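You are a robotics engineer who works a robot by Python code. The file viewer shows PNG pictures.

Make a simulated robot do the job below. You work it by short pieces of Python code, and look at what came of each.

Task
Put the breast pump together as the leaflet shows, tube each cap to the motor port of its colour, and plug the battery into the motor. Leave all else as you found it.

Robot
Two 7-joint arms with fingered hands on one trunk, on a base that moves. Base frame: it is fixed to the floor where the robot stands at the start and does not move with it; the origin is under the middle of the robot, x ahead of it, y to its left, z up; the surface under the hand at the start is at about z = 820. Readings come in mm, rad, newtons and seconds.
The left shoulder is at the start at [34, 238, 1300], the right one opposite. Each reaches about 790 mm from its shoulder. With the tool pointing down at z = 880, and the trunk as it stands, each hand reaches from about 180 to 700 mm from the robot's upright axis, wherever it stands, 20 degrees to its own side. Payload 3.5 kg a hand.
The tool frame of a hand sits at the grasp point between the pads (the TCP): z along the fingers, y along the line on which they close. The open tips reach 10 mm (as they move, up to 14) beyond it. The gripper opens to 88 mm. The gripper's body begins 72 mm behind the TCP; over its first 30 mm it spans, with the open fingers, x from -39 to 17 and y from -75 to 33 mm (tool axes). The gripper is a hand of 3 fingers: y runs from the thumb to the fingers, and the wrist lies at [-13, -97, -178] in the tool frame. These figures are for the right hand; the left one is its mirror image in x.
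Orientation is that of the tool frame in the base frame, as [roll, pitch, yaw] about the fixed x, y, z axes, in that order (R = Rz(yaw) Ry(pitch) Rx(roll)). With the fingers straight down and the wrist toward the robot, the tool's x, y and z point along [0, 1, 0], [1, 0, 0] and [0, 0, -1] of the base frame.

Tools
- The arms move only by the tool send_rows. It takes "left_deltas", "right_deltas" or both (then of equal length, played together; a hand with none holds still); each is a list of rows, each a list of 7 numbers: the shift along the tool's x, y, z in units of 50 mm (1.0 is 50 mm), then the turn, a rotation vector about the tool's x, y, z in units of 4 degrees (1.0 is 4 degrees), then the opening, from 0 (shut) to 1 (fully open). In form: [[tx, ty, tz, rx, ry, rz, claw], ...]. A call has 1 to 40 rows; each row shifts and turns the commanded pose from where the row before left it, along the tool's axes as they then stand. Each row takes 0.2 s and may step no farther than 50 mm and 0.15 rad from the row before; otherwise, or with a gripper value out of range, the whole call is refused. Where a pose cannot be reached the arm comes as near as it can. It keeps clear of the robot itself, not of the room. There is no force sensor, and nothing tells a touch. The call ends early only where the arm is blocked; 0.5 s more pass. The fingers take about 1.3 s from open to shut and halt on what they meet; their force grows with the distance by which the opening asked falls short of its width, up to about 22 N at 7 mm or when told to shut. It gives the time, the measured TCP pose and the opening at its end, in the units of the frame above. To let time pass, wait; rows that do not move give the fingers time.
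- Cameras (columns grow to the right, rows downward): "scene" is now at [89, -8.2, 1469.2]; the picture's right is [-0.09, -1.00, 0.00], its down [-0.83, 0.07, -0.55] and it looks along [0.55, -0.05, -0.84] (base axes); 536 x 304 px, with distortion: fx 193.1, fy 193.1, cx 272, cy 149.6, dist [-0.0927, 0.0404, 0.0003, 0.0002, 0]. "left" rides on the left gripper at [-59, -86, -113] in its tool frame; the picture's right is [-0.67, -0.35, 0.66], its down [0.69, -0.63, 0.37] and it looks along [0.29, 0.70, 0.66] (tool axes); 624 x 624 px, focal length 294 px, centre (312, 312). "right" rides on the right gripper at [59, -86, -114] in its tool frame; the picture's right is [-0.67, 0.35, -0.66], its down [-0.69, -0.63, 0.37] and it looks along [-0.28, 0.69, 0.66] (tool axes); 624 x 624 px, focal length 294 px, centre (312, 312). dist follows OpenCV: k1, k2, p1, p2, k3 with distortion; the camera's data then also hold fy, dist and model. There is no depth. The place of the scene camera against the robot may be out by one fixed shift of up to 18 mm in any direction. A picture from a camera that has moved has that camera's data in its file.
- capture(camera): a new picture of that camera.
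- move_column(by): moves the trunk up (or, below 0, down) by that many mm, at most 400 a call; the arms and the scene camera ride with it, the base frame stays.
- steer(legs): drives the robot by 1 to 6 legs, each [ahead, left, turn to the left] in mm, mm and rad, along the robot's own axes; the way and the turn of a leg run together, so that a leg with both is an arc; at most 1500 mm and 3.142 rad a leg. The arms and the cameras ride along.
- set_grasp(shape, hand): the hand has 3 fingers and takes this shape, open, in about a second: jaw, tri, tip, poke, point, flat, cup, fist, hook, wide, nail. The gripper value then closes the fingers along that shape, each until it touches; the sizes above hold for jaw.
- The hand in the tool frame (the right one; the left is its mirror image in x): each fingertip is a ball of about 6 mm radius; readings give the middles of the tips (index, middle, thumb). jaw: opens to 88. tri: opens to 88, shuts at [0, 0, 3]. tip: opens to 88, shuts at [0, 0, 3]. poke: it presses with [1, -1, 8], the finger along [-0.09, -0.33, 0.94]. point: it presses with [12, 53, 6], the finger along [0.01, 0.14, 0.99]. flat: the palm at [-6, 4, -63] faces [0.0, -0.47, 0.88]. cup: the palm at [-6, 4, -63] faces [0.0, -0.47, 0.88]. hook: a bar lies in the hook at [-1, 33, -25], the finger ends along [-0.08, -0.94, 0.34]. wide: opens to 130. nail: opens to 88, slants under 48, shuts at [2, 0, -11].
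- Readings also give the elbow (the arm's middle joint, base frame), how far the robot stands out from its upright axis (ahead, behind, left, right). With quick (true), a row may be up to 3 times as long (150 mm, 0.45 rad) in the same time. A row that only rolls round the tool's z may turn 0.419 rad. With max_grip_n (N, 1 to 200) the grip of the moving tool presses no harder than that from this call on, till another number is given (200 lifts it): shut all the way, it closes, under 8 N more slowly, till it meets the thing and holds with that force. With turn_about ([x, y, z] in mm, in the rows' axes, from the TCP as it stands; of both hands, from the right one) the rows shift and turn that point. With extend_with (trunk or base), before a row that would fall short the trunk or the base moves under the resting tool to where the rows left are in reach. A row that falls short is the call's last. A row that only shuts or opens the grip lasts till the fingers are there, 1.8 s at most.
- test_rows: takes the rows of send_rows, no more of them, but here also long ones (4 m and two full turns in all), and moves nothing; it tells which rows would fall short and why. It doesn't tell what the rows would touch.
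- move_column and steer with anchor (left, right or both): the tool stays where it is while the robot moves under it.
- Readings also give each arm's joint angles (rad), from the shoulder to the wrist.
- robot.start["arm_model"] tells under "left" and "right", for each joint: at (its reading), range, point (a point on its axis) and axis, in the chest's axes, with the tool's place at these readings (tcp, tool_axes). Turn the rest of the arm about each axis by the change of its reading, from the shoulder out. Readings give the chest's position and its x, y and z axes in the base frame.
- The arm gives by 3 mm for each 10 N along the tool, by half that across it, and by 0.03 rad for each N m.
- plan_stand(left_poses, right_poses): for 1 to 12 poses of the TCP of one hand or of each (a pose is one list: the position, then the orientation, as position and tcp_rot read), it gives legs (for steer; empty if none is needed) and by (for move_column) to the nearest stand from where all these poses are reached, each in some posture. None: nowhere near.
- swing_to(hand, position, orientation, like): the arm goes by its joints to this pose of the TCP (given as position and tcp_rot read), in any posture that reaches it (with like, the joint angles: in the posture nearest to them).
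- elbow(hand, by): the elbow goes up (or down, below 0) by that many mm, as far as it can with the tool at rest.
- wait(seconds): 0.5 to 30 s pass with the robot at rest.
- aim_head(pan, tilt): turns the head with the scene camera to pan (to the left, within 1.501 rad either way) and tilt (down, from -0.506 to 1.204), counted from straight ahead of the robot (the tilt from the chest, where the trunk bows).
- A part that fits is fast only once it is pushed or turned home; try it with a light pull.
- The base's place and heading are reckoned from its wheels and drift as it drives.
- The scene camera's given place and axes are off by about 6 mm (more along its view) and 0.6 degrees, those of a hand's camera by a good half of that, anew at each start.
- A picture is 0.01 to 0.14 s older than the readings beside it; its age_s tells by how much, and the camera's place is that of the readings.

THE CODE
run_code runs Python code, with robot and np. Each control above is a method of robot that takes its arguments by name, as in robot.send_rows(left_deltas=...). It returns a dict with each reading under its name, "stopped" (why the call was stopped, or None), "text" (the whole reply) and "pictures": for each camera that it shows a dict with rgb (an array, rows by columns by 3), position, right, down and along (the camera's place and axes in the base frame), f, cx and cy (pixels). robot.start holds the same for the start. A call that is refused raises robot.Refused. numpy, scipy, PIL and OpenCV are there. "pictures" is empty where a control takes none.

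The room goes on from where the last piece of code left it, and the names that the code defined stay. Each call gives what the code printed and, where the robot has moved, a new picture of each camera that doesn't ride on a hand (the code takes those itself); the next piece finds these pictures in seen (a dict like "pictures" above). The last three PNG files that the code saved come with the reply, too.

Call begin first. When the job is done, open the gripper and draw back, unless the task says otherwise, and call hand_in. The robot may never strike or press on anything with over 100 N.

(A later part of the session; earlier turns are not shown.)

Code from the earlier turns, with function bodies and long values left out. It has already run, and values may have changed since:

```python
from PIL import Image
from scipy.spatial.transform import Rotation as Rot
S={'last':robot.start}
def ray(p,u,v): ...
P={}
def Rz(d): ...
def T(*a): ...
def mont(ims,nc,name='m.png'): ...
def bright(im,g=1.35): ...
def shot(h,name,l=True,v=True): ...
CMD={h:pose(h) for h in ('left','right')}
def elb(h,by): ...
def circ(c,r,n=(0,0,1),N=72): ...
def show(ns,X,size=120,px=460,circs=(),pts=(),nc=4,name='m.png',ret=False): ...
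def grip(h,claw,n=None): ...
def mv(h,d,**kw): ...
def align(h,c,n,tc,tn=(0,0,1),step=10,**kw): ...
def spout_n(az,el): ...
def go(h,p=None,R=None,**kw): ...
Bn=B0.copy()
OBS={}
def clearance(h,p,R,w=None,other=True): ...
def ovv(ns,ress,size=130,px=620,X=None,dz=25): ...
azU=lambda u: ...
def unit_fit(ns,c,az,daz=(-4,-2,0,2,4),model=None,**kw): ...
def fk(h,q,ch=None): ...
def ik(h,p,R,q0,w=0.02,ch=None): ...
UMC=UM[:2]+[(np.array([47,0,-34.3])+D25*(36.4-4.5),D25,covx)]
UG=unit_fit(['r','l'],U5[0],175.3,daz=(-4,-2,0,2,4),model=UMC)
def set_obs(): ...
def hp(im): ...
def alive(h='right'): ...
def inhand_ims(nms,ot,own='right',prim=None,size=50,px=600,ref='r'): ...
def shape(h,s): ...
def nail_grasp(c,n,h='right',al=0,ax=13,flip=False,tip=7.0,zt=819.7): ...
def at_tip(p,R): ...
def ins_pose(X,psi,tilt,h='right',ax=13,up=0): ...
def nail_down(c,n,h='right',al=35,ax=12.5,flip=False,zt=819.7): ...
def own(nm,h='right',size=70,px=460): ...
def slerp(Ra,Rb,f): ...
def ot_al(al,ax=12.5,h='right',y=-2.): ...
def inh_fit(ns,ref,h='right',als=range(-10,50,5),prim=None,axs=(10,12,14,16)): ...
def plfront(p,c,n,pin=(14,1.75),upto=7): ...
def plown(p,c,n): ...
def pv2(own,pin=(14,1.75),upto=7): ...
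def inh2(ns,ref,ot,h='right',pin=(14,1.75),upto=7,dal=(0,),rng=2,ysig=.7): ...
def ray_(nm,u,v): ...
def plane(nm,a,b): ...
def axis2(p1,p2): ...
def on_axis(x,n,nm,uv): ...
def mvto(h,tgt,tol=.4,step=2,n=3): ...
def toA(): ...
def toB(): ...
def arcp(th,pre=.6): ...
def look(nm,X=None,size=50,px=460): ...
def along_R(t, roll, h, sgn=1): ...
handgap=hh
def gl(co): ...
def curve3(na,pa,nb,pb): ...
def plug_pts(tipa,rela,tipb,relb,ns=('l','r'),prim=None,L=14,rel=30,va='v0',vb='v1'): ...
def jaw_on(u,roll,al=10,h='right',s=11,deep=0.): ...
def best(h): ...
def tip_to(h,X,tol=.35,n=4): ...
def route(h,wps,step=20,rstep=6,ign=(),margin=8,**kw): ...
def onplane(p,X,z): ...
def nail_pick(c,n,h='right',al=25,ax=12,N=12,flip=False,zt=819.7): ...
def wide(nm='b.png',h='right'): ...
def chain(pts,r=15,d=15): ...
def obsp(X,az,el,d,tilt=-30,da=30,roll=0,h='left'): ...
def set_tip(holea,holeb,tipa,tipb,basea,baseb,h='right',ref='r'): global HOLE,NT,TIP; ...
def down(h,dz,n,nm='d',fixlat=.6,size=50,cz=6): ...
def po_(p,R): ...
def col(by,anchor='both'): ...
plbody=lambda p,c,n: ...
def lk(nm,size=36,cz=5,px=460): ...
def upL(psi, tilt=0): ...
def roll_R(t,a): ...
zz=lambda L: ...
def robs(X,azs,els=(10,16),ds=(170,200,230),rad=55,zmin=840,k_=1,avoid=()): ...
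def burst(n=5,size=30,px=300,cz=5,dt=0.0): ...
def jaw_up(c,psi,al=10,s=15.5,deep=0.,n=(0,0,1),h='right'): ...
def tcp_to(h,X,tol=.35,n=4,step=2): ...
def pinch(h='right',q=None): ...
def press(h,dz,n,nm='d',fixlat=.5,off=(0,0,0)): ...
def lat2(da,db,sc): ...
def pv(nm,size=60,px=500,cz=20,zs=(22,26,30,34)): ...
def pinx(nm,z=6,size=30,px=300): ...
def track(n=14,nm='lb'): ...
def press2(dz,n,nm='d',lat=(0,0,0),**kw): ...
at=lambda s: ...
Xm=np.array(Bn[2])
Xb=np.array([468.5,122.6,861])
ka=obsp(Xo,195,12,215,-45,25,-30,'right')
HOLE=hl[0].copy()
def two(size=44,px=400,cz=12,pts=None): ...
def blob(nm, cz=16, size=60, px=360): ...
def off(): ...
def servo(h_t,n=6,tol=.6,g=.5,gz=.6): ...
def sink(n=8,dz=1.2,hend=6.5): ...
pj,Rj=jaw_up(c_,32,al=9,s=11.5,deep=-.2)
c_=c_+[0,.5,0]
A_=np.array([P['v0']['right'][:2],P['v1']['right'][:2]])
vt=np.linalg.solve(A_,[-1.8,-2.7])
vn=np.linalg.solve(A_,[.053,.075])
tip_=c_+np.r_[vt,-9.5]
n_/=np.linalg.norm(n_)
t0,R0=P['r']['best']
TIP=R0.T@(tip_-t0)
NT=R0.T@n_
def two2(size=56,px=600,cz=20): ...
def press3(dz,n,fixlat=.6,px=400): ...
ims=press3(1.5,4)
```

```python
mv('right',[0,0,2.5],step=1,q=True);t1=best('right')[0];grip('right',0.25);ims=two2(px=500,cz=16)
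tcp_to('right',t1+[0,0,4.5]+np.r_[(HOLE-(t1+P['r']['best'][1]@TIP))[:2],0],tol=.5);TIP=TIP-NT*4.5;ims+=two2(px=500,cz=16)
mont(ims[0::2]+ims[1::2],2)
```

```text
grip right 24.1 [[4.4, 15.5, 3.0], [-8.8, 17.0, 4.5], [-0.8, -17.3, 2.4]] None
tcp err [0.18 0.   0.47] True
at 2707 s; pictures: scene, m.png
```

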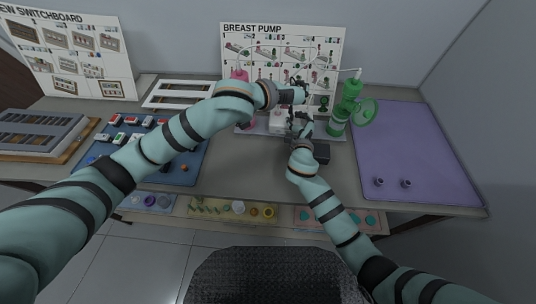

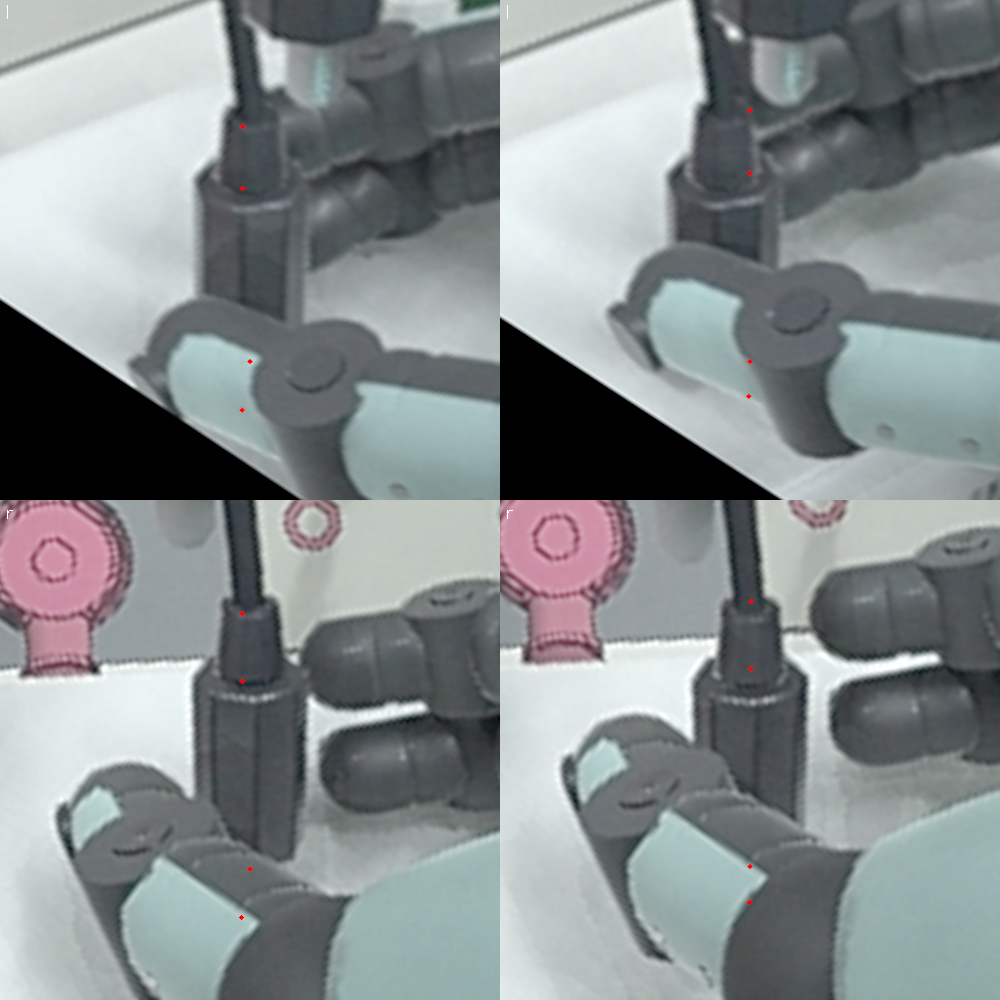

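```python
grip('right',0,20);mv('left',[0,0,-3],step=2,q=True);print('lag0',best('right')[0]-CMD['right'][0])
pj=best('right')[0]
ims=pv('r2',px=400,cz=18)+press2(1.6,7,px=400,cz=18);mont(ims,4)
```

```text
grip right 7.2 [[9.8, 6.5, 1.7], [-10.0, 8.1, 3.7], [0.8, -11.3, 1.8]] None
lag0 [ 0.41 -1.08  1.29]
tcp-pj [-0.  -0.  -0.3] lag [ 0.4 -1.1  2.6] [[2.2, 7.2, 3.7], [-9.0, 8.6, 2.9], [-1.0, -9.9, 1.6]]
tcp-pj [-0.1 -0.2 -0.7] lag [ 0.3 -1.3  3.8] [[2.2, 7.2, 3.7], [-7.7, 7.6, 3.1], [-1.0, -9.9, 1.6]]
tcp-pj [-0.1  0.1 -1.1] lag [ 0.3 -1.   5. ] [[2.2, 7.2, 3.7], [-7.7, 7.6, 3.1], [-0.8, -10.2, 1.1]]
tcp-pj [-0.   0.5 -3.2] lag [ 0.4 -0.6  4.4] [[2.2, 7.2, 3.7], [-7.7, 7.6, 3.1], [-0.8, -10.2, 1.1]]
tcp-pj [-0.1  0.3 -4.5] lag [ 0.3 -0.8  4.7] [[2.2, 7.2, 3.7], [-7.7, 7.6, 3.1], [-0.8, -10.2, 1.1]]
tcp-pj [-0.4  0.6 -8.2] lag [-0.  -0.5  2.6] [[1.6, 9.2, 3.9], [-7.7, 7.6, 3.1], [3.1, -9.6, 2.0]]
tcp-pj [-0.8  0.7 -8.6] lag [-0.4 -0.4  3.8] [[1.7, 8.5, 3.2], [-7.7, 7.6, 3.1], [3.1, -9.6, 2.0]]
at 2715 s; pictures: scene, m.png
```

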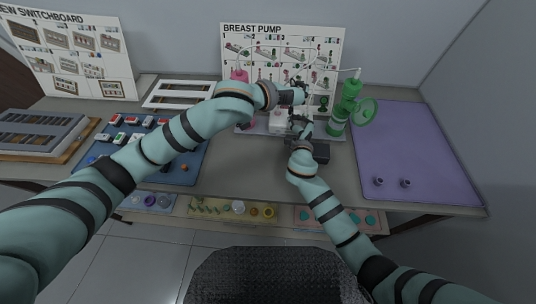

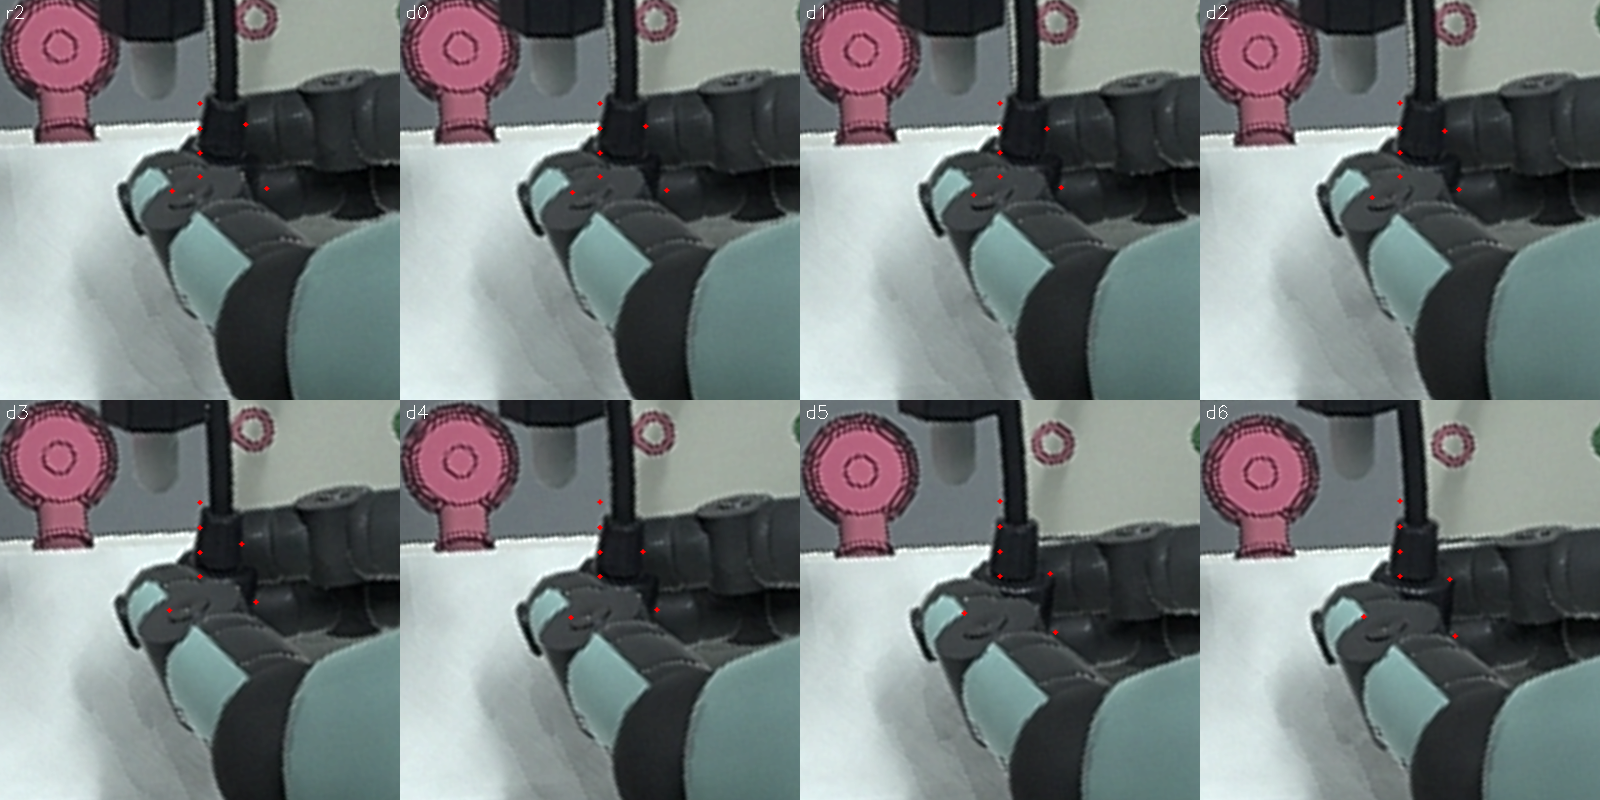

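```python
mv('right',[0,0,4],step=1.5,q=True);grip('right',0.27)
mv('right',-Rj[:,2]*45+[0,0,8],step=6,q=True)
route('right',[(np.array([505,130,925.]),slerp(ka[1],Rj,.8)),(np.array([495,110,930.]),slerp(ka[1],Rj,.4)),ka],ign=('motor',))
ims=two(size=56,px=700,cz=14,pts=[HOLE,HOLE+[0,0,22]]);mont([(255*(im/255.)**.7).astype(np.uint8) for im in ims],2);print('tcpv' in P['l'],'tcpv' in P['r'])
show(['r'],Xm+[20,0,10],size=150,px=900,pts=[Bn[0],Bn[1],Bn[2]],name='c.png')
```

```text
grip right 23.7 [[5.4, 17.4, 2.4], [-9.5, 17.7, 3.2], [-0.1, -19.1, 2.6]] None
5 rows: every row is in reach
right [512.7  83.6 922.6] [0.504, 0.778, -0.904, 2.059, -0.183, -1.178, 1.332] [178.8, -192.9, 1004.4] 23.7
True True
at 2726 s; pictures: scene, m.png, c.png
```

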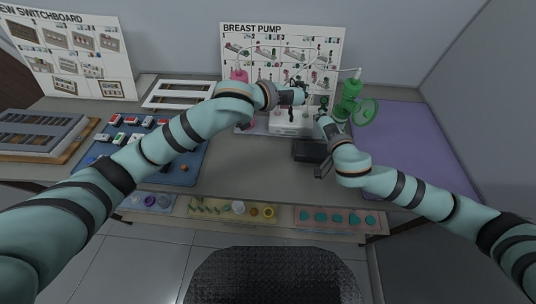

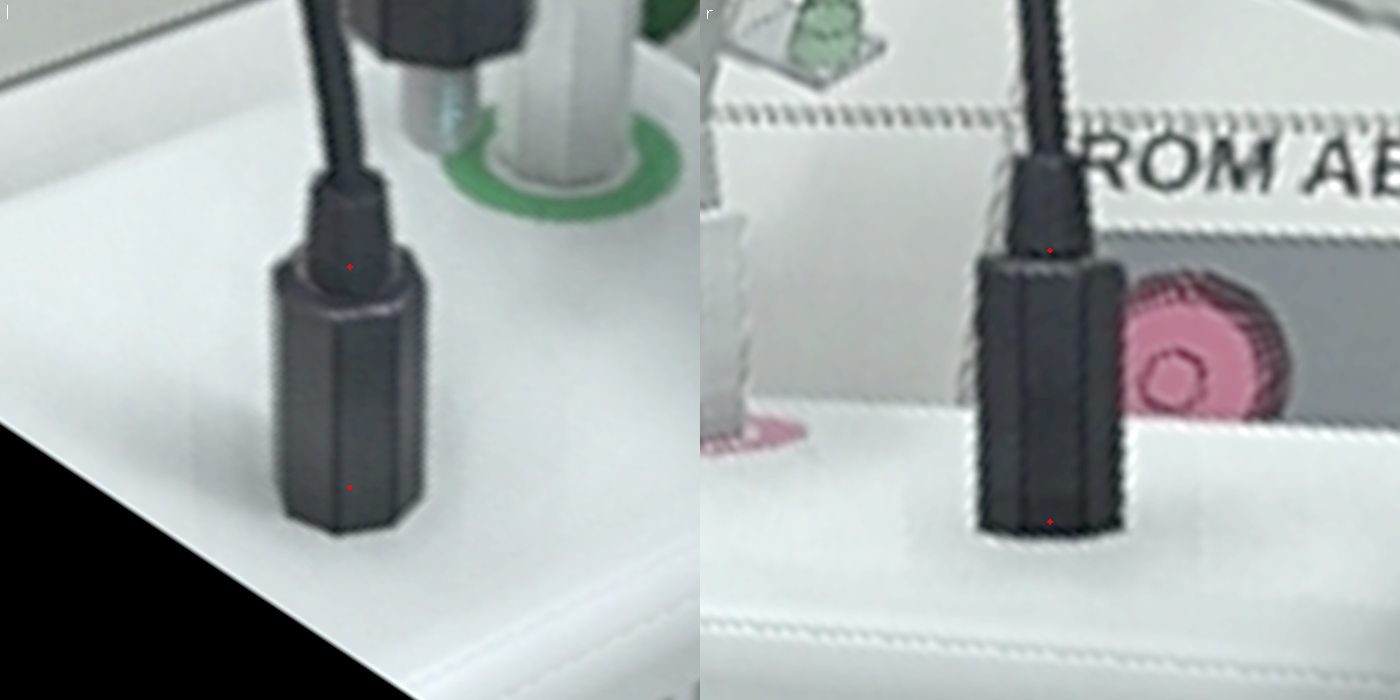

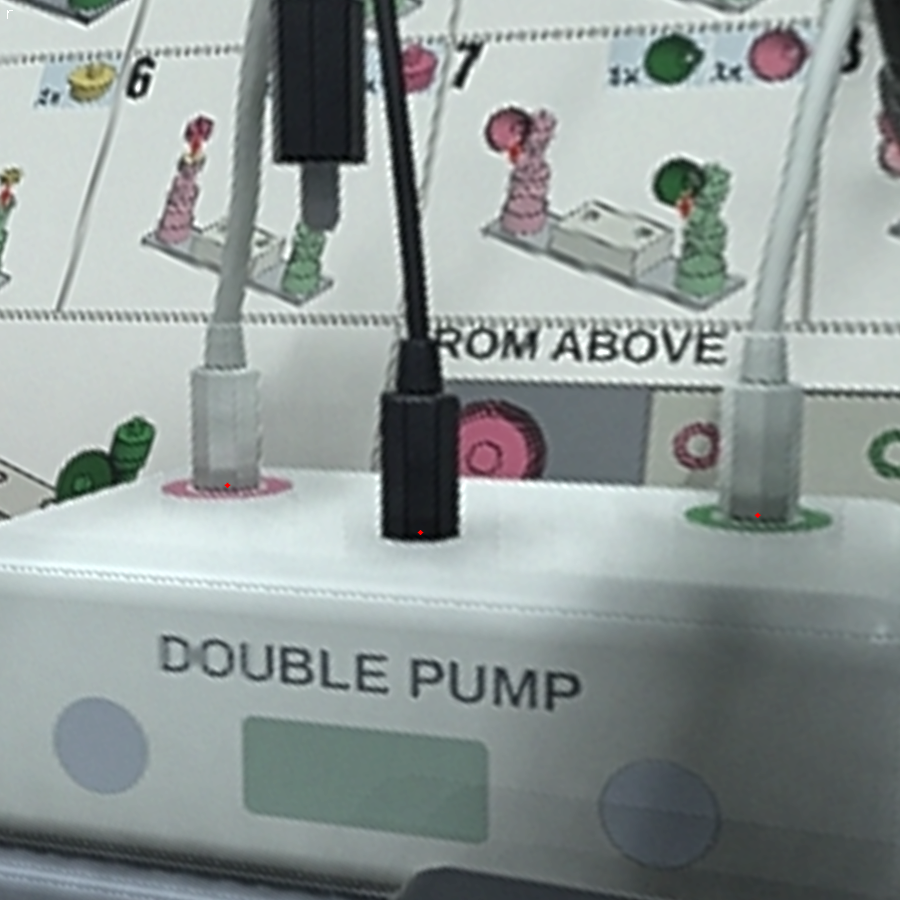

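```python
HOLEm=HOLE.copy();OBS['km']=chain([HOLEm,HOLEm+[0,0,40]],r=7,d=8)
for tl_ in (18,26):
  for psi in (-10,0,10):
    p=Xb-Rz(psi)@np.array([14,10,-117.])+[0,0,-8];R=upL(psi,tl_);q,e=ik('left',p,R,S['last']['left_joint angles'])
    g=[round(handgap(p,R,0,*jaw_up(Xb+[0,0,1],ps,al=8,s=14),26)) for ps in (45,55,65,75)]
    print(tl_,psi,np.round(p),np.round(q,2),round(e,2),np.round(fk('left',q)[2][3]),{k:round(v) for k,v in clearance('left',p,R,other=False).items() if v<60},g)
for ps in (45,55,65,75):
    p,R=jaw_up(Xb+[0,0,3],ps,al=8,s=14);q,e=ik('right',p,R,[.2,.3,-.6,1.9,-.6,-.6,2.6]);print(ps,np.round(q,2),round(e,2),np.round(fk('right',q)[2][3]),{k:round(v) for k,v in clearance('right',p,R,w=12,other=False).items() if v<60})
old=CMD['left'];CMD['left']=(Xb-np.array([14,10,-117.])+[0,0,8],upL(0,22))
RO=robs(Xb+[0,0,5],range(200,260,10),els=(12,18,26),ds=(170,200,230),rad=45,k_=2,zmin=835)
CMD['left']=old
```

```text
18 -10 [453. 115. 970.] [ 0.56  0.2  -0.89  1.92  0.23 -0.88 -0.64] 0.0 [197. 490. 944.] {'g': 52} [20, 22, 30, 41]
18 0 [454. 113. 970.] [ 0.51  0.08 -0.9   1.88  0.01 -1.03 -0.47] 0.0 [179. 456. 934.] {'g': 49} [17, 20, 22, 30]
18 10 [456. 110. 970.] [ 0.52 -0.02 -0.94  1.82 -0.18 -1.18 -0.27] 0.0 [174. 427. 934.] {'g': 42} [9, 17, 20, 22]
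26 -10 [453. 115. 970.] [ 0.65  0.22 -0.89  1.92  0.42 -1.04 -0.53] 0.0 [220. 490. 959.] {'g': 51} [30, 32, 38, 46]
26 0 [454. 113. 970.] [ 0.58  0.08 -0.88  1.9   0.21 -1.18 -0.41] 0.0 [197. 454. 944.] {'g': 48} [29, 30, 32, 38]
26 10 [456. 110. 970.] [ 0.55 -0.04 -0.89  1.83  0.02 -1.3  -0.26] 0.0 [182. 420. 940.] {'g': 41} [21, 29, 30, 32]
45 [-0.06  0.25 -0.48  1.86 -0.89 -0.47  2.78] 0.0 [ 21. -73. 906.] {'motor': 53, 'batt': 2, 'table': 19}
55 [-0.01  0.38 -0.49  1.85 -0.71 -0.31  2.66] 0.0 [  38. -111.  916.] {'motor': 51, 'batt': 1, 'table': 19}
65 [ 0.07  0.53 -0.53  1.81 -0.62 -0.15  2.63] 0.0 [  64. -150.  934.] {'g': 59, 'motor': 47, 'batt': 1, 'table': 19}
75 [ 0.16  0.64 -0.58  1.74 -0.58  0.05  2.61] 0.0 [  92. -176.  954.] {'g': 55, 'motor': 41, 'batt': 1, 'table': 19}
200 164 (12, 170, -45, 40, -30) [453.   6. 894.] 88 [ 0.2  0.9 -0.8  2.2 -0.4 -1.3  1.5] [ 107. -225.  998.]
200 166 (18, 170, -30, 25, 0) [442.  -2. 863.] 113 [ 0.1  0.8 -0.7  2.2 -0.1 -1.3  1.6] [  81. -215.  982.]
210 166 (18, 170, -30, 25, 0) [464.  -5. 863.] 113 [ 0.2  1.  -0.7  2.1 -0.1 -1.   1.6] [ 105. -243. 1017.]
210 190 (12, 200, -45, 40, -30) [448.  -9. 900.] 108 [ 0.2  1.1 -0.8  2.2 -0.4 -1.   1.5] [ 101. -263. 1044.]
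220 192 (18, 200, -30, 25, 0) [464. -22. 872.] 129 [ 0.2  1.1 -0.7  2.1 -0.1 -0.7  1.6] [ 106. -272. 1061.]
220 195 (12, 200, -30, 40, -30) [464. -11. 861.] 107 [ 0.4  1.2 -0.9  2.1 -0.1 -0.7  1.4] [ 137. -273. 1081.]
230 218 (18, 230, -30, 25, 0) [471. -42. 882.] 148 [ 0.3  1.2 -0.7  2.  -0.2 -0.3  1.5] [ 108. -287. 1094.]
230 222 (12, 230, -30, 40, -30) [469. -32. 867.] 129 [ 0.4  1.3 -0.9  2.  -0.2 -0.3  1.3] [ 133. -286. 1110.]
at 2726 s; pictures: none, as the robot has not moved
```

```python
uG=unit_fit(['kl','k1'],UG[0],205,daz=(-12,-6,0,6,12),model=UMC)
ovv(['kl','k1'],uG[2],size=220,px=620,X=UG[0]+[-30,0,-30],dz=0)
```

```text
unit c [ 566.3    8.7 1019.8] z [-0.03  0.    1.  ] az 196.0 scores [0.45 0.44 0.36 0.33 0.34] shield [494.  -12.1 996.8]
at 2726 s; pictures: none, as the robot has not moved
```

```python
def unit_obs(u):
    c=u[0];az=azU(u);L=[(np.array([c[0],c[1],z]),33 if z<870 else 28 if z<940 else 17 if z<990 else 25) for z in np.arange(845,1031,15)]+[(np.array([c[0],c[1],1044.]),10)]
    d=spout_n(az,25);m=np.array([c[0],c[1],984.5])+spout_n(az,0)*47
    return L+[(m-d*6,19),(m+d*15,24)]+[(x,5) for x in circ(m+d*35,38,d,24)]+[(x,6) for x in circ(m+d*32,22,d,10)]+[(m+d*43,13)]
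OBS['g']=unit_obs(uG)
kb=obsp(Xb+[0,0,8],205,14,190,-45,40,-30,'right');print(kb[0])
route('right',[(np.array([465,50,915.]),slerp(ka[1],kb[1],.5)),kb])
RL=upL(-5,24);pL=Xb-np.array([15,9,-117.])+[0,0,14]
p,R=CMD['left']
route('left',[(np.array([495,150,1030.]),slerp(R,RL,.5)),(np.array([465,122,1008.]),RL),(pL,RL)],step=6,rstep=2,ign=('tp',))
robot.wait(seconds=2);shot('left','l');shot('right','r')
show(['l','r'],Xb+[0,0,22],size=90,px=620,pts=[Xb])
Image.fromarray(np.hstack([bright(P[n]['rgb'],1.3) for n in ('l','r')])).save('b.png')
```

```text
[447.17  -2.07 907.73]
2 rows: every row is in reach
right [448.7   0.5 905.3] [0.234, 0.988, -0.836, 2.231, -0.339, -1.182, 1.491] [102.6, -248.0, 1025.3] 23.7
3 rows: every row is in reach
left [454.6 115.  992.8] [0.735, 0.229, -0.946, 1.967, 0.33, -1.162, -0.304] [238.8, 490.2, 972.9] 0.1
loc 41 dt [-1.04 -1.53 -0.94] dr [ 0.06  0.03 -0.1 ] rms 0.044
loc 107 dt [-1.06 -0.92 -0.45] dr [ 0.09 -0.06 -0.04] rms 0.042
at 2736 s; pictures: scene, m.png, b.png
```

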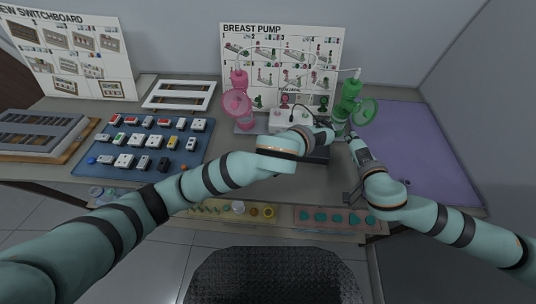

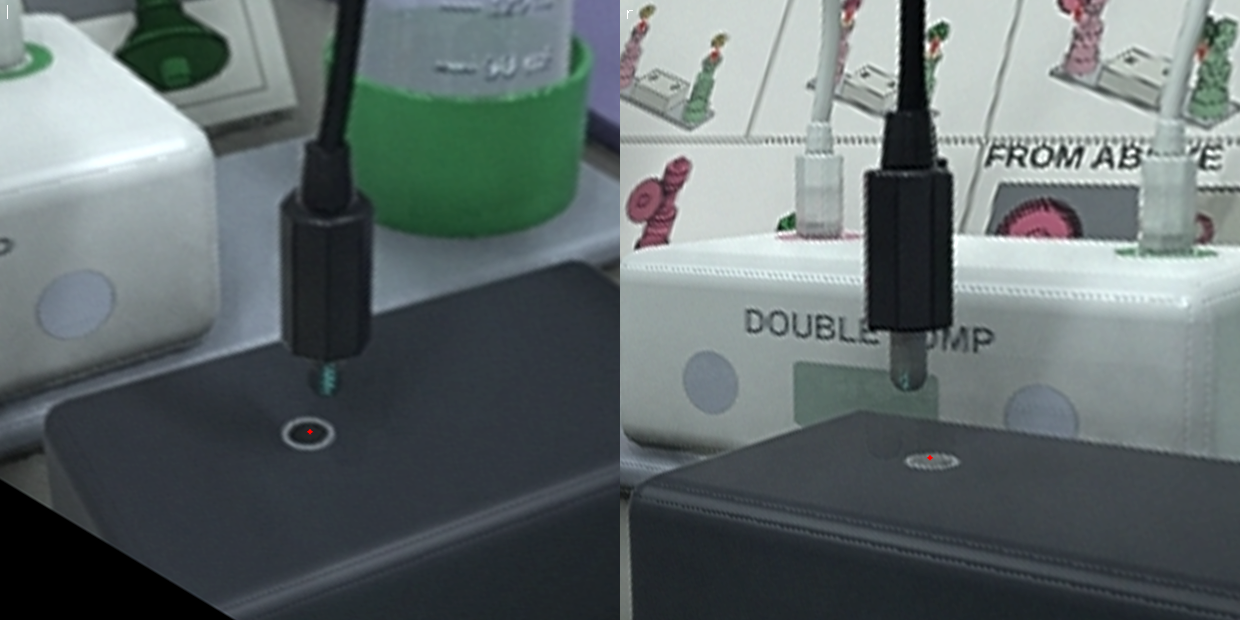

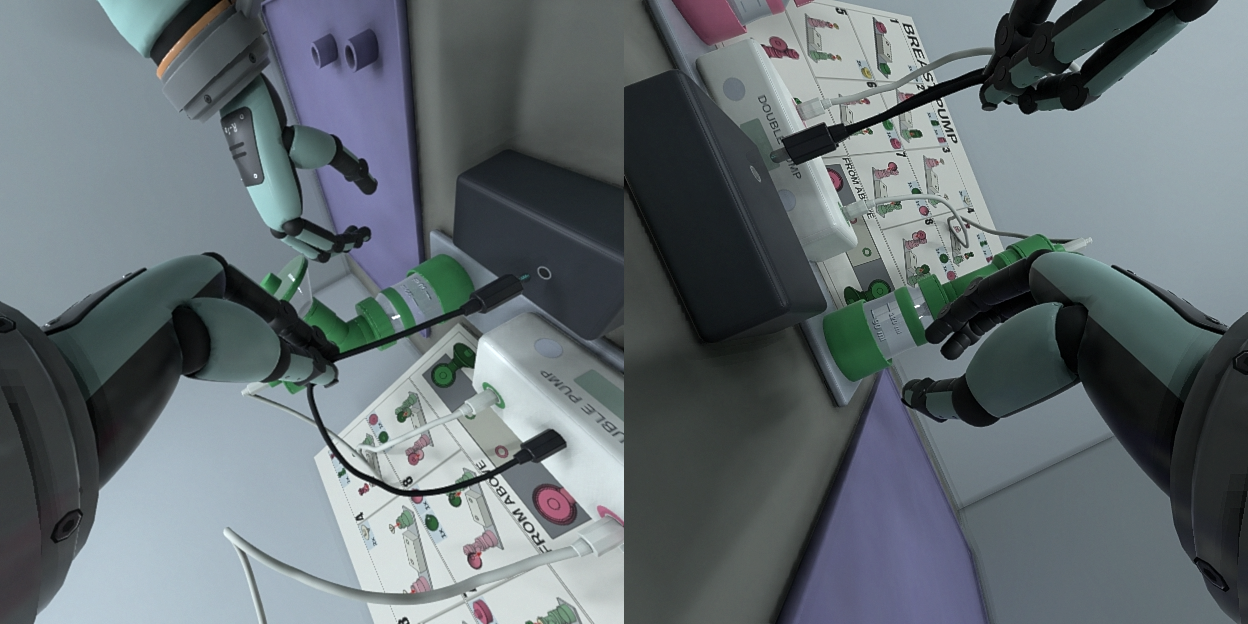

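```python
hl=T('v0',308,433,'v1',312,461);tp=T('v0',326,394,'v1',288,390);rl=T('v0',326,147,'v1',290,114);print(hl,tp,rl)
HOLE=hl[0].copy();d=HOLE+[0,0,9]-tp[0];print(d)
tl=best('left')[0];tcp_to('left',tl+d,tol=.6,n=2,step=1.5);robot.wait(seconds=1.5)
mont(two(size=60,px=600,cz=24,pts=[HOLE,HOLE+[0,0,9],HOLE+[0,0,48.5]]),2)
```

```text
(array([469.08, 122.48, 860.28]), array([0.03, 0.03])) (array([462.84, 123.53, 871.91]), array([0.19, 0.19])) (array([463.53, 123.37, 910.92]), array([0.08, 0.08]))
[ 6.24 -1.05 -2.63]
tcp err [ 0.31  0.32 -0.31] True
at 2739 s; pictures: scene, m.png
```

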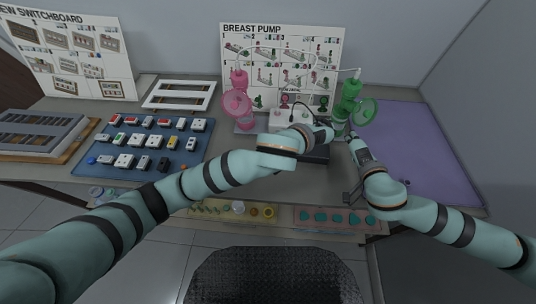

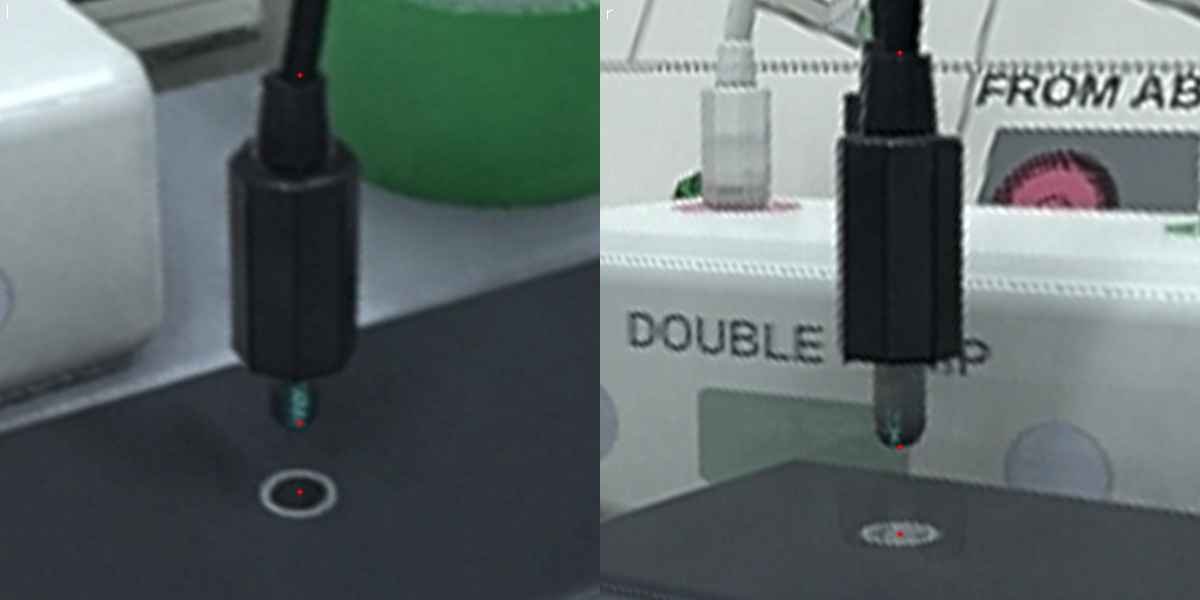

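```python
c_=HOLE+lat2(-5,1,10)+[0,0,18.5];tlref=best('left')[0]
pj,Rj=jaw_up(c_,36,al=7,s=11.5,deep=-.2);pre=pj-Rj[:,2]*40+[0,0,3]
for w in ((pre,Rj),(pj-[0,0,16],Rj)):
    q,e=ik('right',*w,[0,.2,-.5,1.9,-.9,-.6,2.8]);print(np.round(q,2),round(e,2),np.round(fk('right',q)[2][3]),{k:round(v) for k,v in clearance('right',*w,w=24).items() if v<60})
route('right',[(np.array([430,35,905.]),slerp(kb[1],Rj,.4))],claw=0.27)
elb('right',-80)
route('right',[(np.array([425,70,902.]),slerp(kb[1],Rj,.8)),(pre,Rj)])
t_,R_=tcp_to('right',pre,tol=.8,n=2);print(np.degrees(Rot.from_matrix(R_@Rj.T).as_rotvec()),best('left')[0]-tlref)
ims=two(size=80,px=600,cz=26,pts=[HOLE,c_,c_+[0,0,22]]);mont([(255*(im/255.)**.7).astype(np.uint8) for im in ims],2);print('tcpv' in P['l'],'tcpv' in P['r'])
```

```text
[-0.18  0.2  -0.49  2.   -0.97 -0.63  2.85] 0.0 [-20. -61. 908.] {'batt': 22, 'table': 36, 'other': 53}
[-0.07  0.14 -0.5   1.82 -1.09 -0.62  2.97] 0.0 [ 14. -41. 901.] {'motor': 49, 'batt': -2, 'table': 12, 'other': 40}
2 rows: every row is in reach
right [431.6  37.5 902.4] [0.014, 0.771, -0.67, 2.203, -0.559, -0.995, 2.046] [46.1, -208.4, 970.5] 23.7
elbow [-35.7, -85.5, 916.5] None
3 rows: every row is in reach
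right [435.6  98.3 898.4] [-0.255, 0.038, -0.379, 2.0, -0.962, -0.428, 2.604] [-39.9, -14.6, 907.5] 23.7
tcp err [ 0.27  0.83 -0.04] True
[0.13 0.13 0.31] [ 0.33  0.46 -0.1 ]
True True
at 2748 s; pictures: scene, m.png
```

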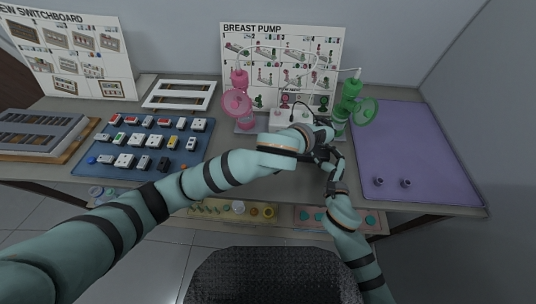

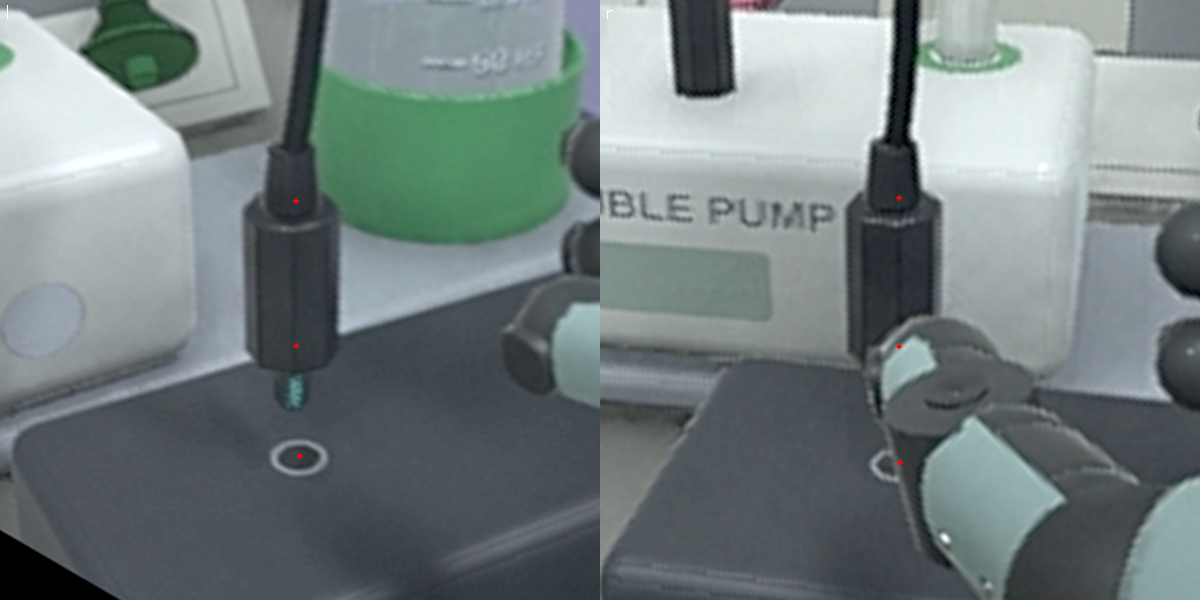

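```python
pj=pj+[.1,.6,0];c_=c_+[.1,.6,0]
go('right',CMD['right'][0]+(pj-pre),step=5,q=True);t_,R_=tcp_to('right',pj,tol=.4)
ims=two(size=70,px=450,cz=24,pts=[HOLE,c_,c_+[0,0,22]]);mont([(255*(im/255.)**.7).astype(np.uint8) for im in ims],2,'c.png')
grip('right',0,10);shot('left','l',v=False);shot('right','r',v=False);print('tcpv' in P['l'],'tcpv' in P['r'])
ims=show(['l','r'],HOLE+[0,0,24],size=56,px=760,ret=True,pts=[HOLE,c_+[0,0,-9.5],c_,c_+[0,0,22],c_+[0,0,30]])
mont([(255*(im/255.)**.6).astype(np.uint8) for im in ims],2);print(P['r']['best'][0]-pj,S['last']['right_joint angles'])
```

```text
tcp err [ 0.01 -0.16 -0.12] True
grip right 7.9 [[5.7, 9.6, 2.7], [-10.1, 9.7, 3.2], [-0.1, -10.9, 2.8]] None
False True
[ 0.03 -0.18 -0.15] [-0.148, -0.024, -0.372, 1.88, -1.002, -0.442, 2.623]
at 2754 s; pictures: scene, c.png, m.png
```

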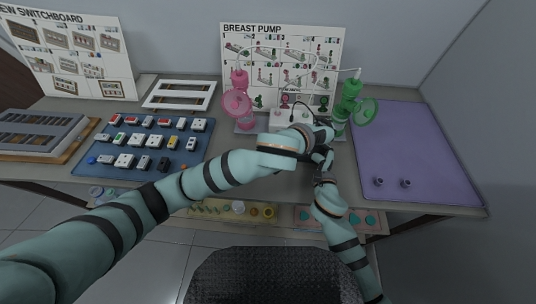

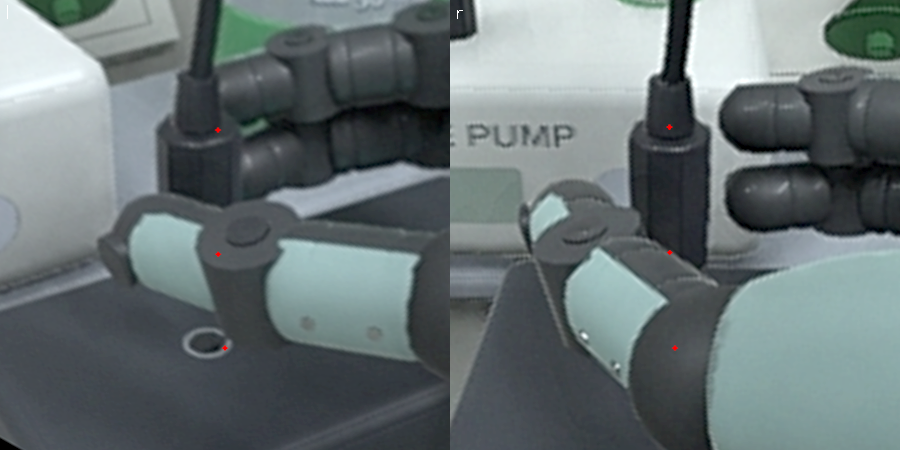

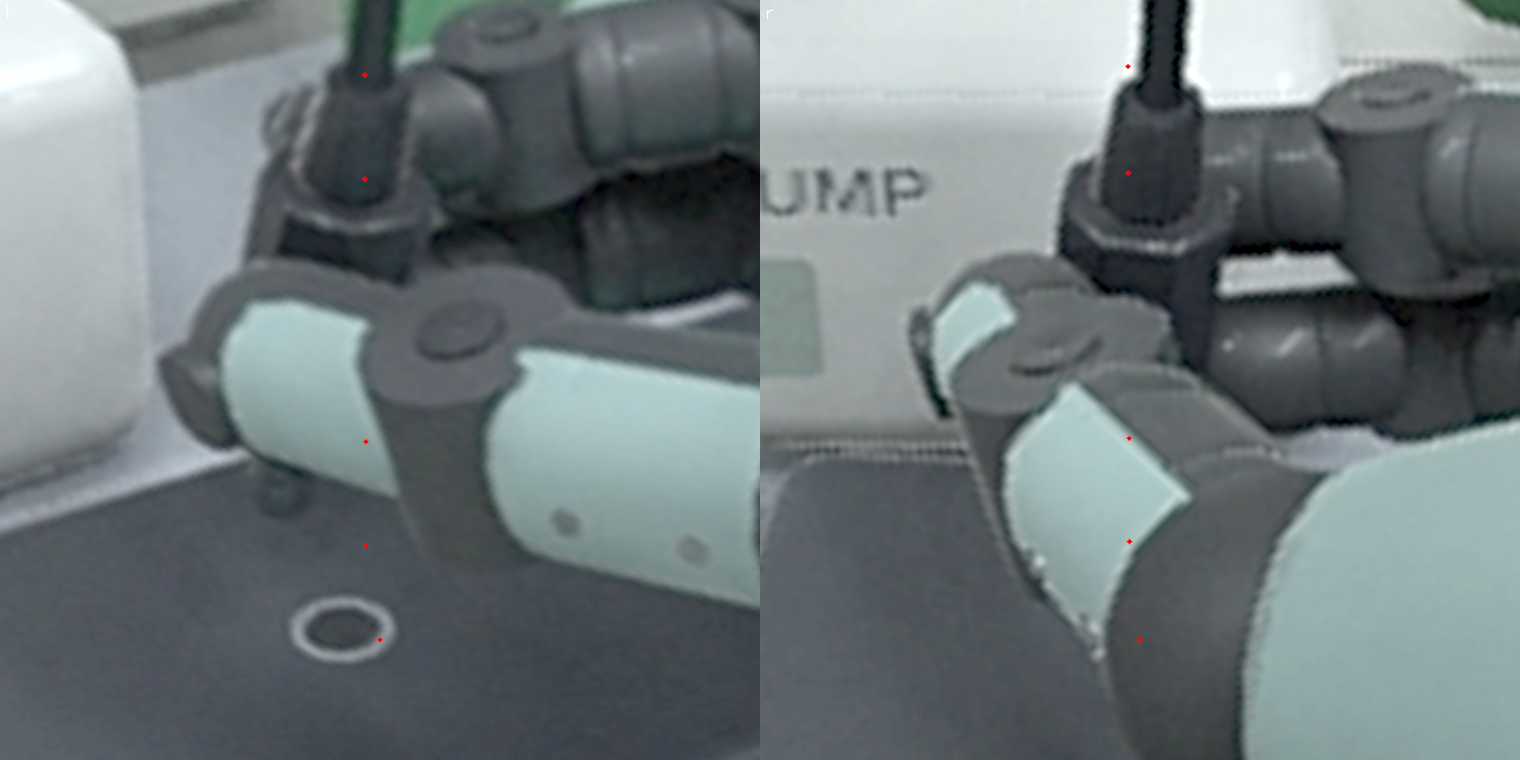

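```python
grip('right',0.25);robot.wait(seconds=1.5)
pj,Rj=jaw_up(c_,36,al=4,s=11.5,deep=-.7)
go('right',CMD['right'][0]+(pj-best('right')[0]),Rj,step=2,rstep=2,q=True);tcp_to('right',pj,tol=.4);robot.wait(seconds=1)
def twoL(size=56,px=600,cz=24,pts=()):
    q=shot('left','l',v=False)
    if 'tcpv' not in q: q['position']=np.array(q['position'])+S.get('ldt',0)
    shot('right','r',v=False);ims=show(['l','r'],HOLE+[0,0,cz],size=size,px=px,ret=True,pts=list(pts));return [(255*(im/255.)**.6).astype(np.uint8) for im in ims]
# fixed correction of the left camera from the ring seen in the last picture
o_,d_=ray(P['v0'],343,629);e=(HOLE-o_);e=e-d_*(e@d_)/(d_@d_);S['ldt']=e;print(e)
pts=[HOLE,c_+[0,0,-9.5],c_,c_+[0,0,22],c_+[0,0,30]]
ims=twoL(pts=pts);grip('right',0,8);ims+=twoL(pts=pts);mont(ims,2)
```

```text
grip right 21.5 [[4.9, 16.4, 2.9], [-9.9, 16.1, 2.8], [-1.4, -17.9, 2.9]] None
tcp err [ 0.26  0.17 -0.13] True
[-2.08 -2.03 -0.67]
grip right 7.6 [[5.2, 11.8, 4.1], [-10.1, 9.6, 3.4], [0.0, -9.9, 1.3]] None
at 2763 s; pictures: scene, m.png
```

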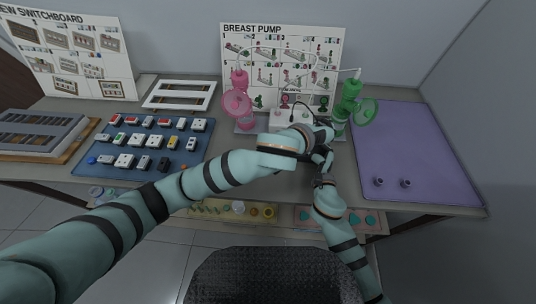

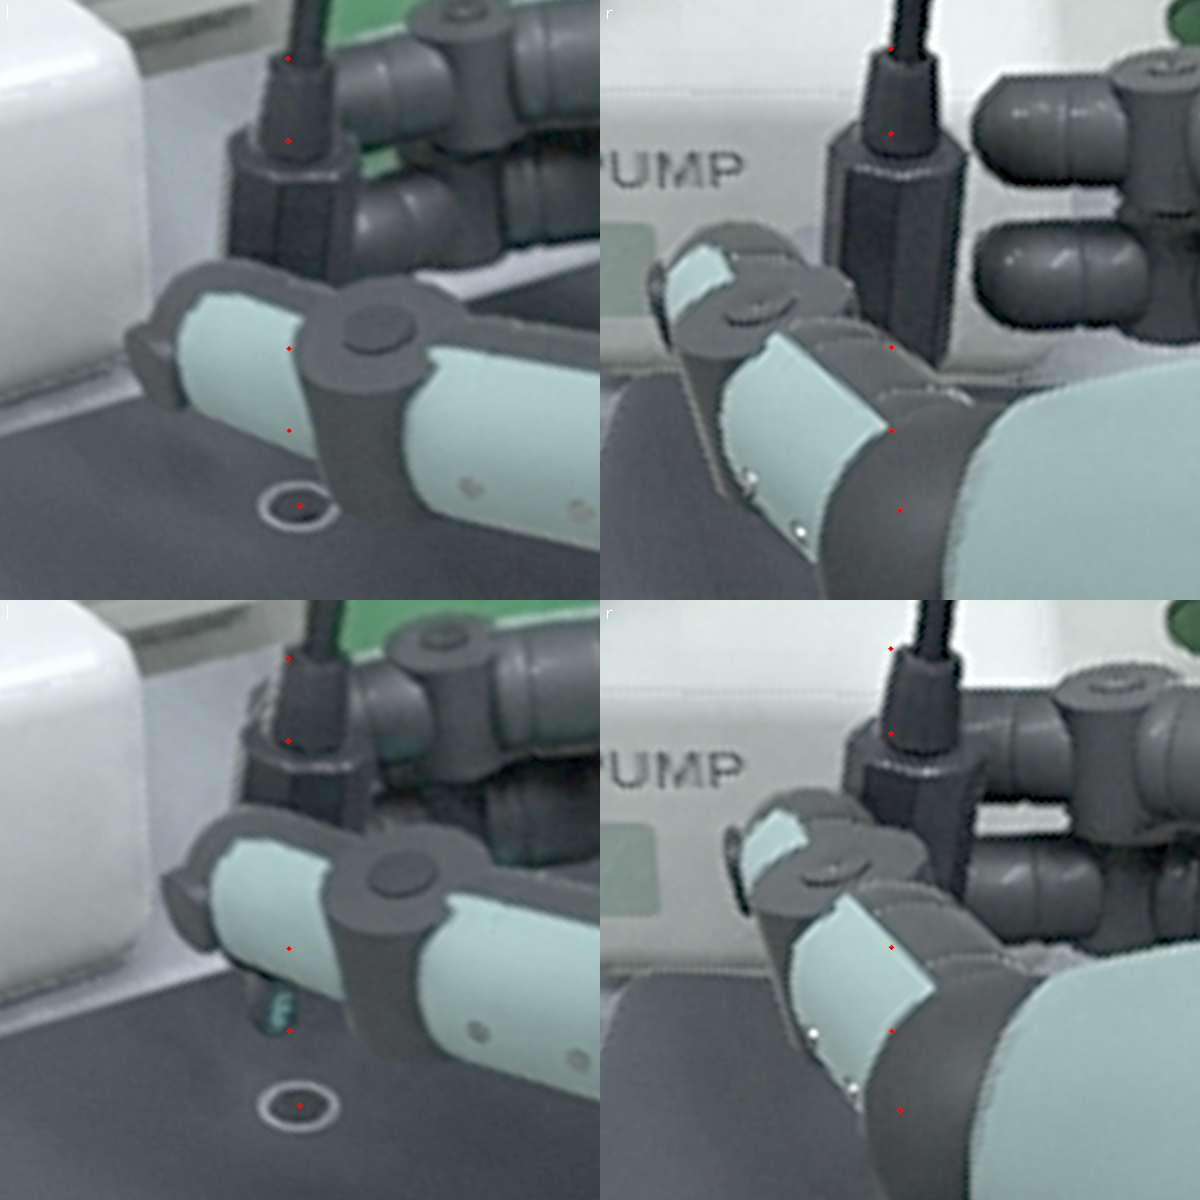

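```python
A_=np.array([P['v0']['right'][:2],P['v1']['right'][:2]]);vt=np.linalg.solve(A_,[-1.2,-1.1]);vn=np.linalg.solve(A_,[.092,.112]);print(vt,vn)
tip_=c_+np.r_[vt,-9.3];n_=np.r_[vn,1];n_/=np.linalg.norm(n_)
t0,R0=P['r']['best'];TIP=R0.T@(tip_-t0);NT=R0.T@n_
grip('right',0,12)
mv('left',[0,0,-7],step=2,q=True)
align('right',tip_,n_,HOLE+[0,0,4],step=2,q=True);tip_to('right',HOLE+[0,0,3])
def two3(px=600,cz=20,size=56):
    q=shot('right','r',v=False);t,R=q['best'];tp=t+R@TIP;n=R@NT;return twoL(size,px,cz,[HOLE,tp,tp+n*31.5,tp+n*39.5])
mont(two3(px=760),2);print(S['last']['right_fingertips'],S['last']['right_joint angles'],'tcpv' in P['l'],'tcpv' in P['r'],clearance('right',*CMD['right'])['table'])
```

```text
[0.56 1.07] [-0.   -0.11]
grip right 7.7 [[4.4, 10.0, 3.2], [-8.8, 10.1, 2.9], [0.0, -9.9, 1.3]] None
tip err [0.3  0.29 0.39] n [ 0. -0.  1.]
[[4.4, 10.0, 3.2], [-8.8, 10.1, 2.9], [0.0, -9.9, 1.3]] [-0.143, -0.005, -0.386, 1.843, -1.201, -0.435, 2.756] True True 17.41688475300691
at 2768 s; pictures: scene, m.png
```

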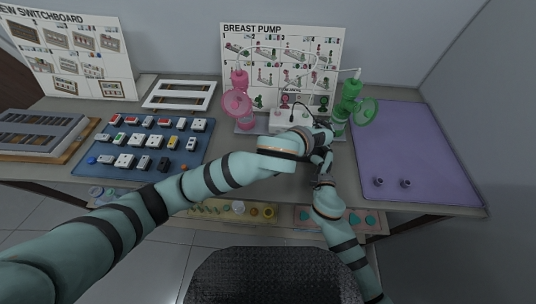

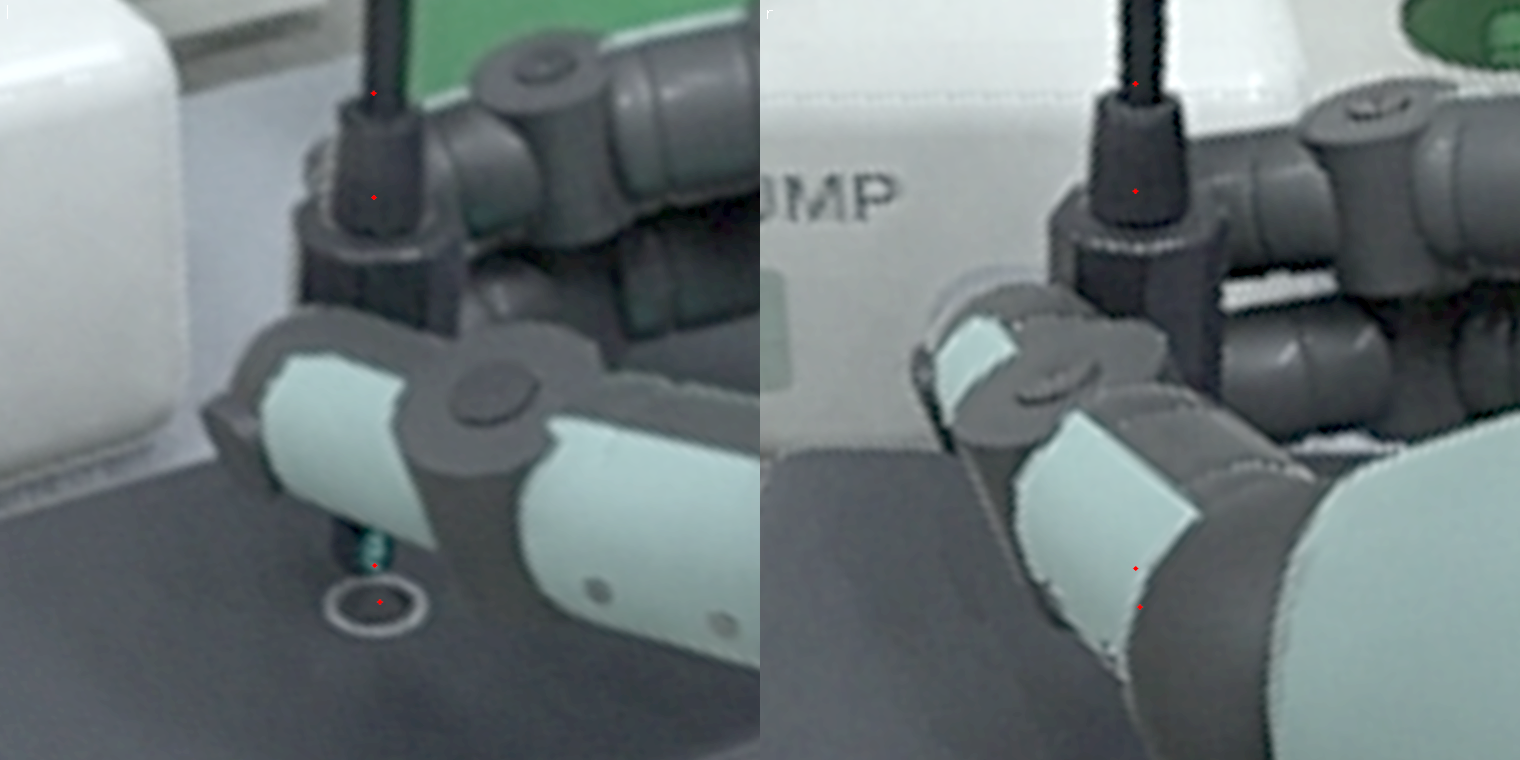

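```python
t0,R0=P['r']['best'];tip_=t0+R0@TIP+np.array([.9,.25,-.4]);n_=R0@NT+np.array([-.045,-.01,0]);n_/=np.linalg.norm(n_)
TIP=R0.T@(tip_-t0);NT=R0.T@n_
align('right',tip_,n_,HOLE+[0,0,2.5],step=2,q=True);tip_to('right',HOLE+[0,0,2.])
mv('left',[0,0,-4],step=2,q=True);print('lag0',best('right')[0]-CMD['right'][0])
two2=lambda px=400,cz=16,size=56:two3(px,cz,size)
ims=two3(400,16)+press3(1.6,3);mont(ims[0::2]+ims[1::2],4)
```

```text
tip err [0.77 0.33 0.13] n [-0.  0.  1.]
lag0 [ 0.35  0.96 -1.62]
tip-hole [ 0.4 -0.6  0.8] lag [ 0.5  0.4 -1.2] [[4.4, 10.0, 3.2], [-8.8, 10.1, 2.9], [0.0, -9.9, 1.3]]
tip-hole [ 0.   0.1 -1.1] lag [ 0.4  0.8 -1.5] [[4.4, 10.0, 3.2], [-10.4, 10.2, 3.4], [0.0, -9.9, 1.3]]
tip-hole [-0.  -0.4 -2. ] lag [ 0.3  0.3 -0.8] [[4.4, 10.0, 3.2], [-10.4, 10.2, 3.4], [0.0, -9.9, 1.3]]
at 2772 s; pictures: scene, m.png
```

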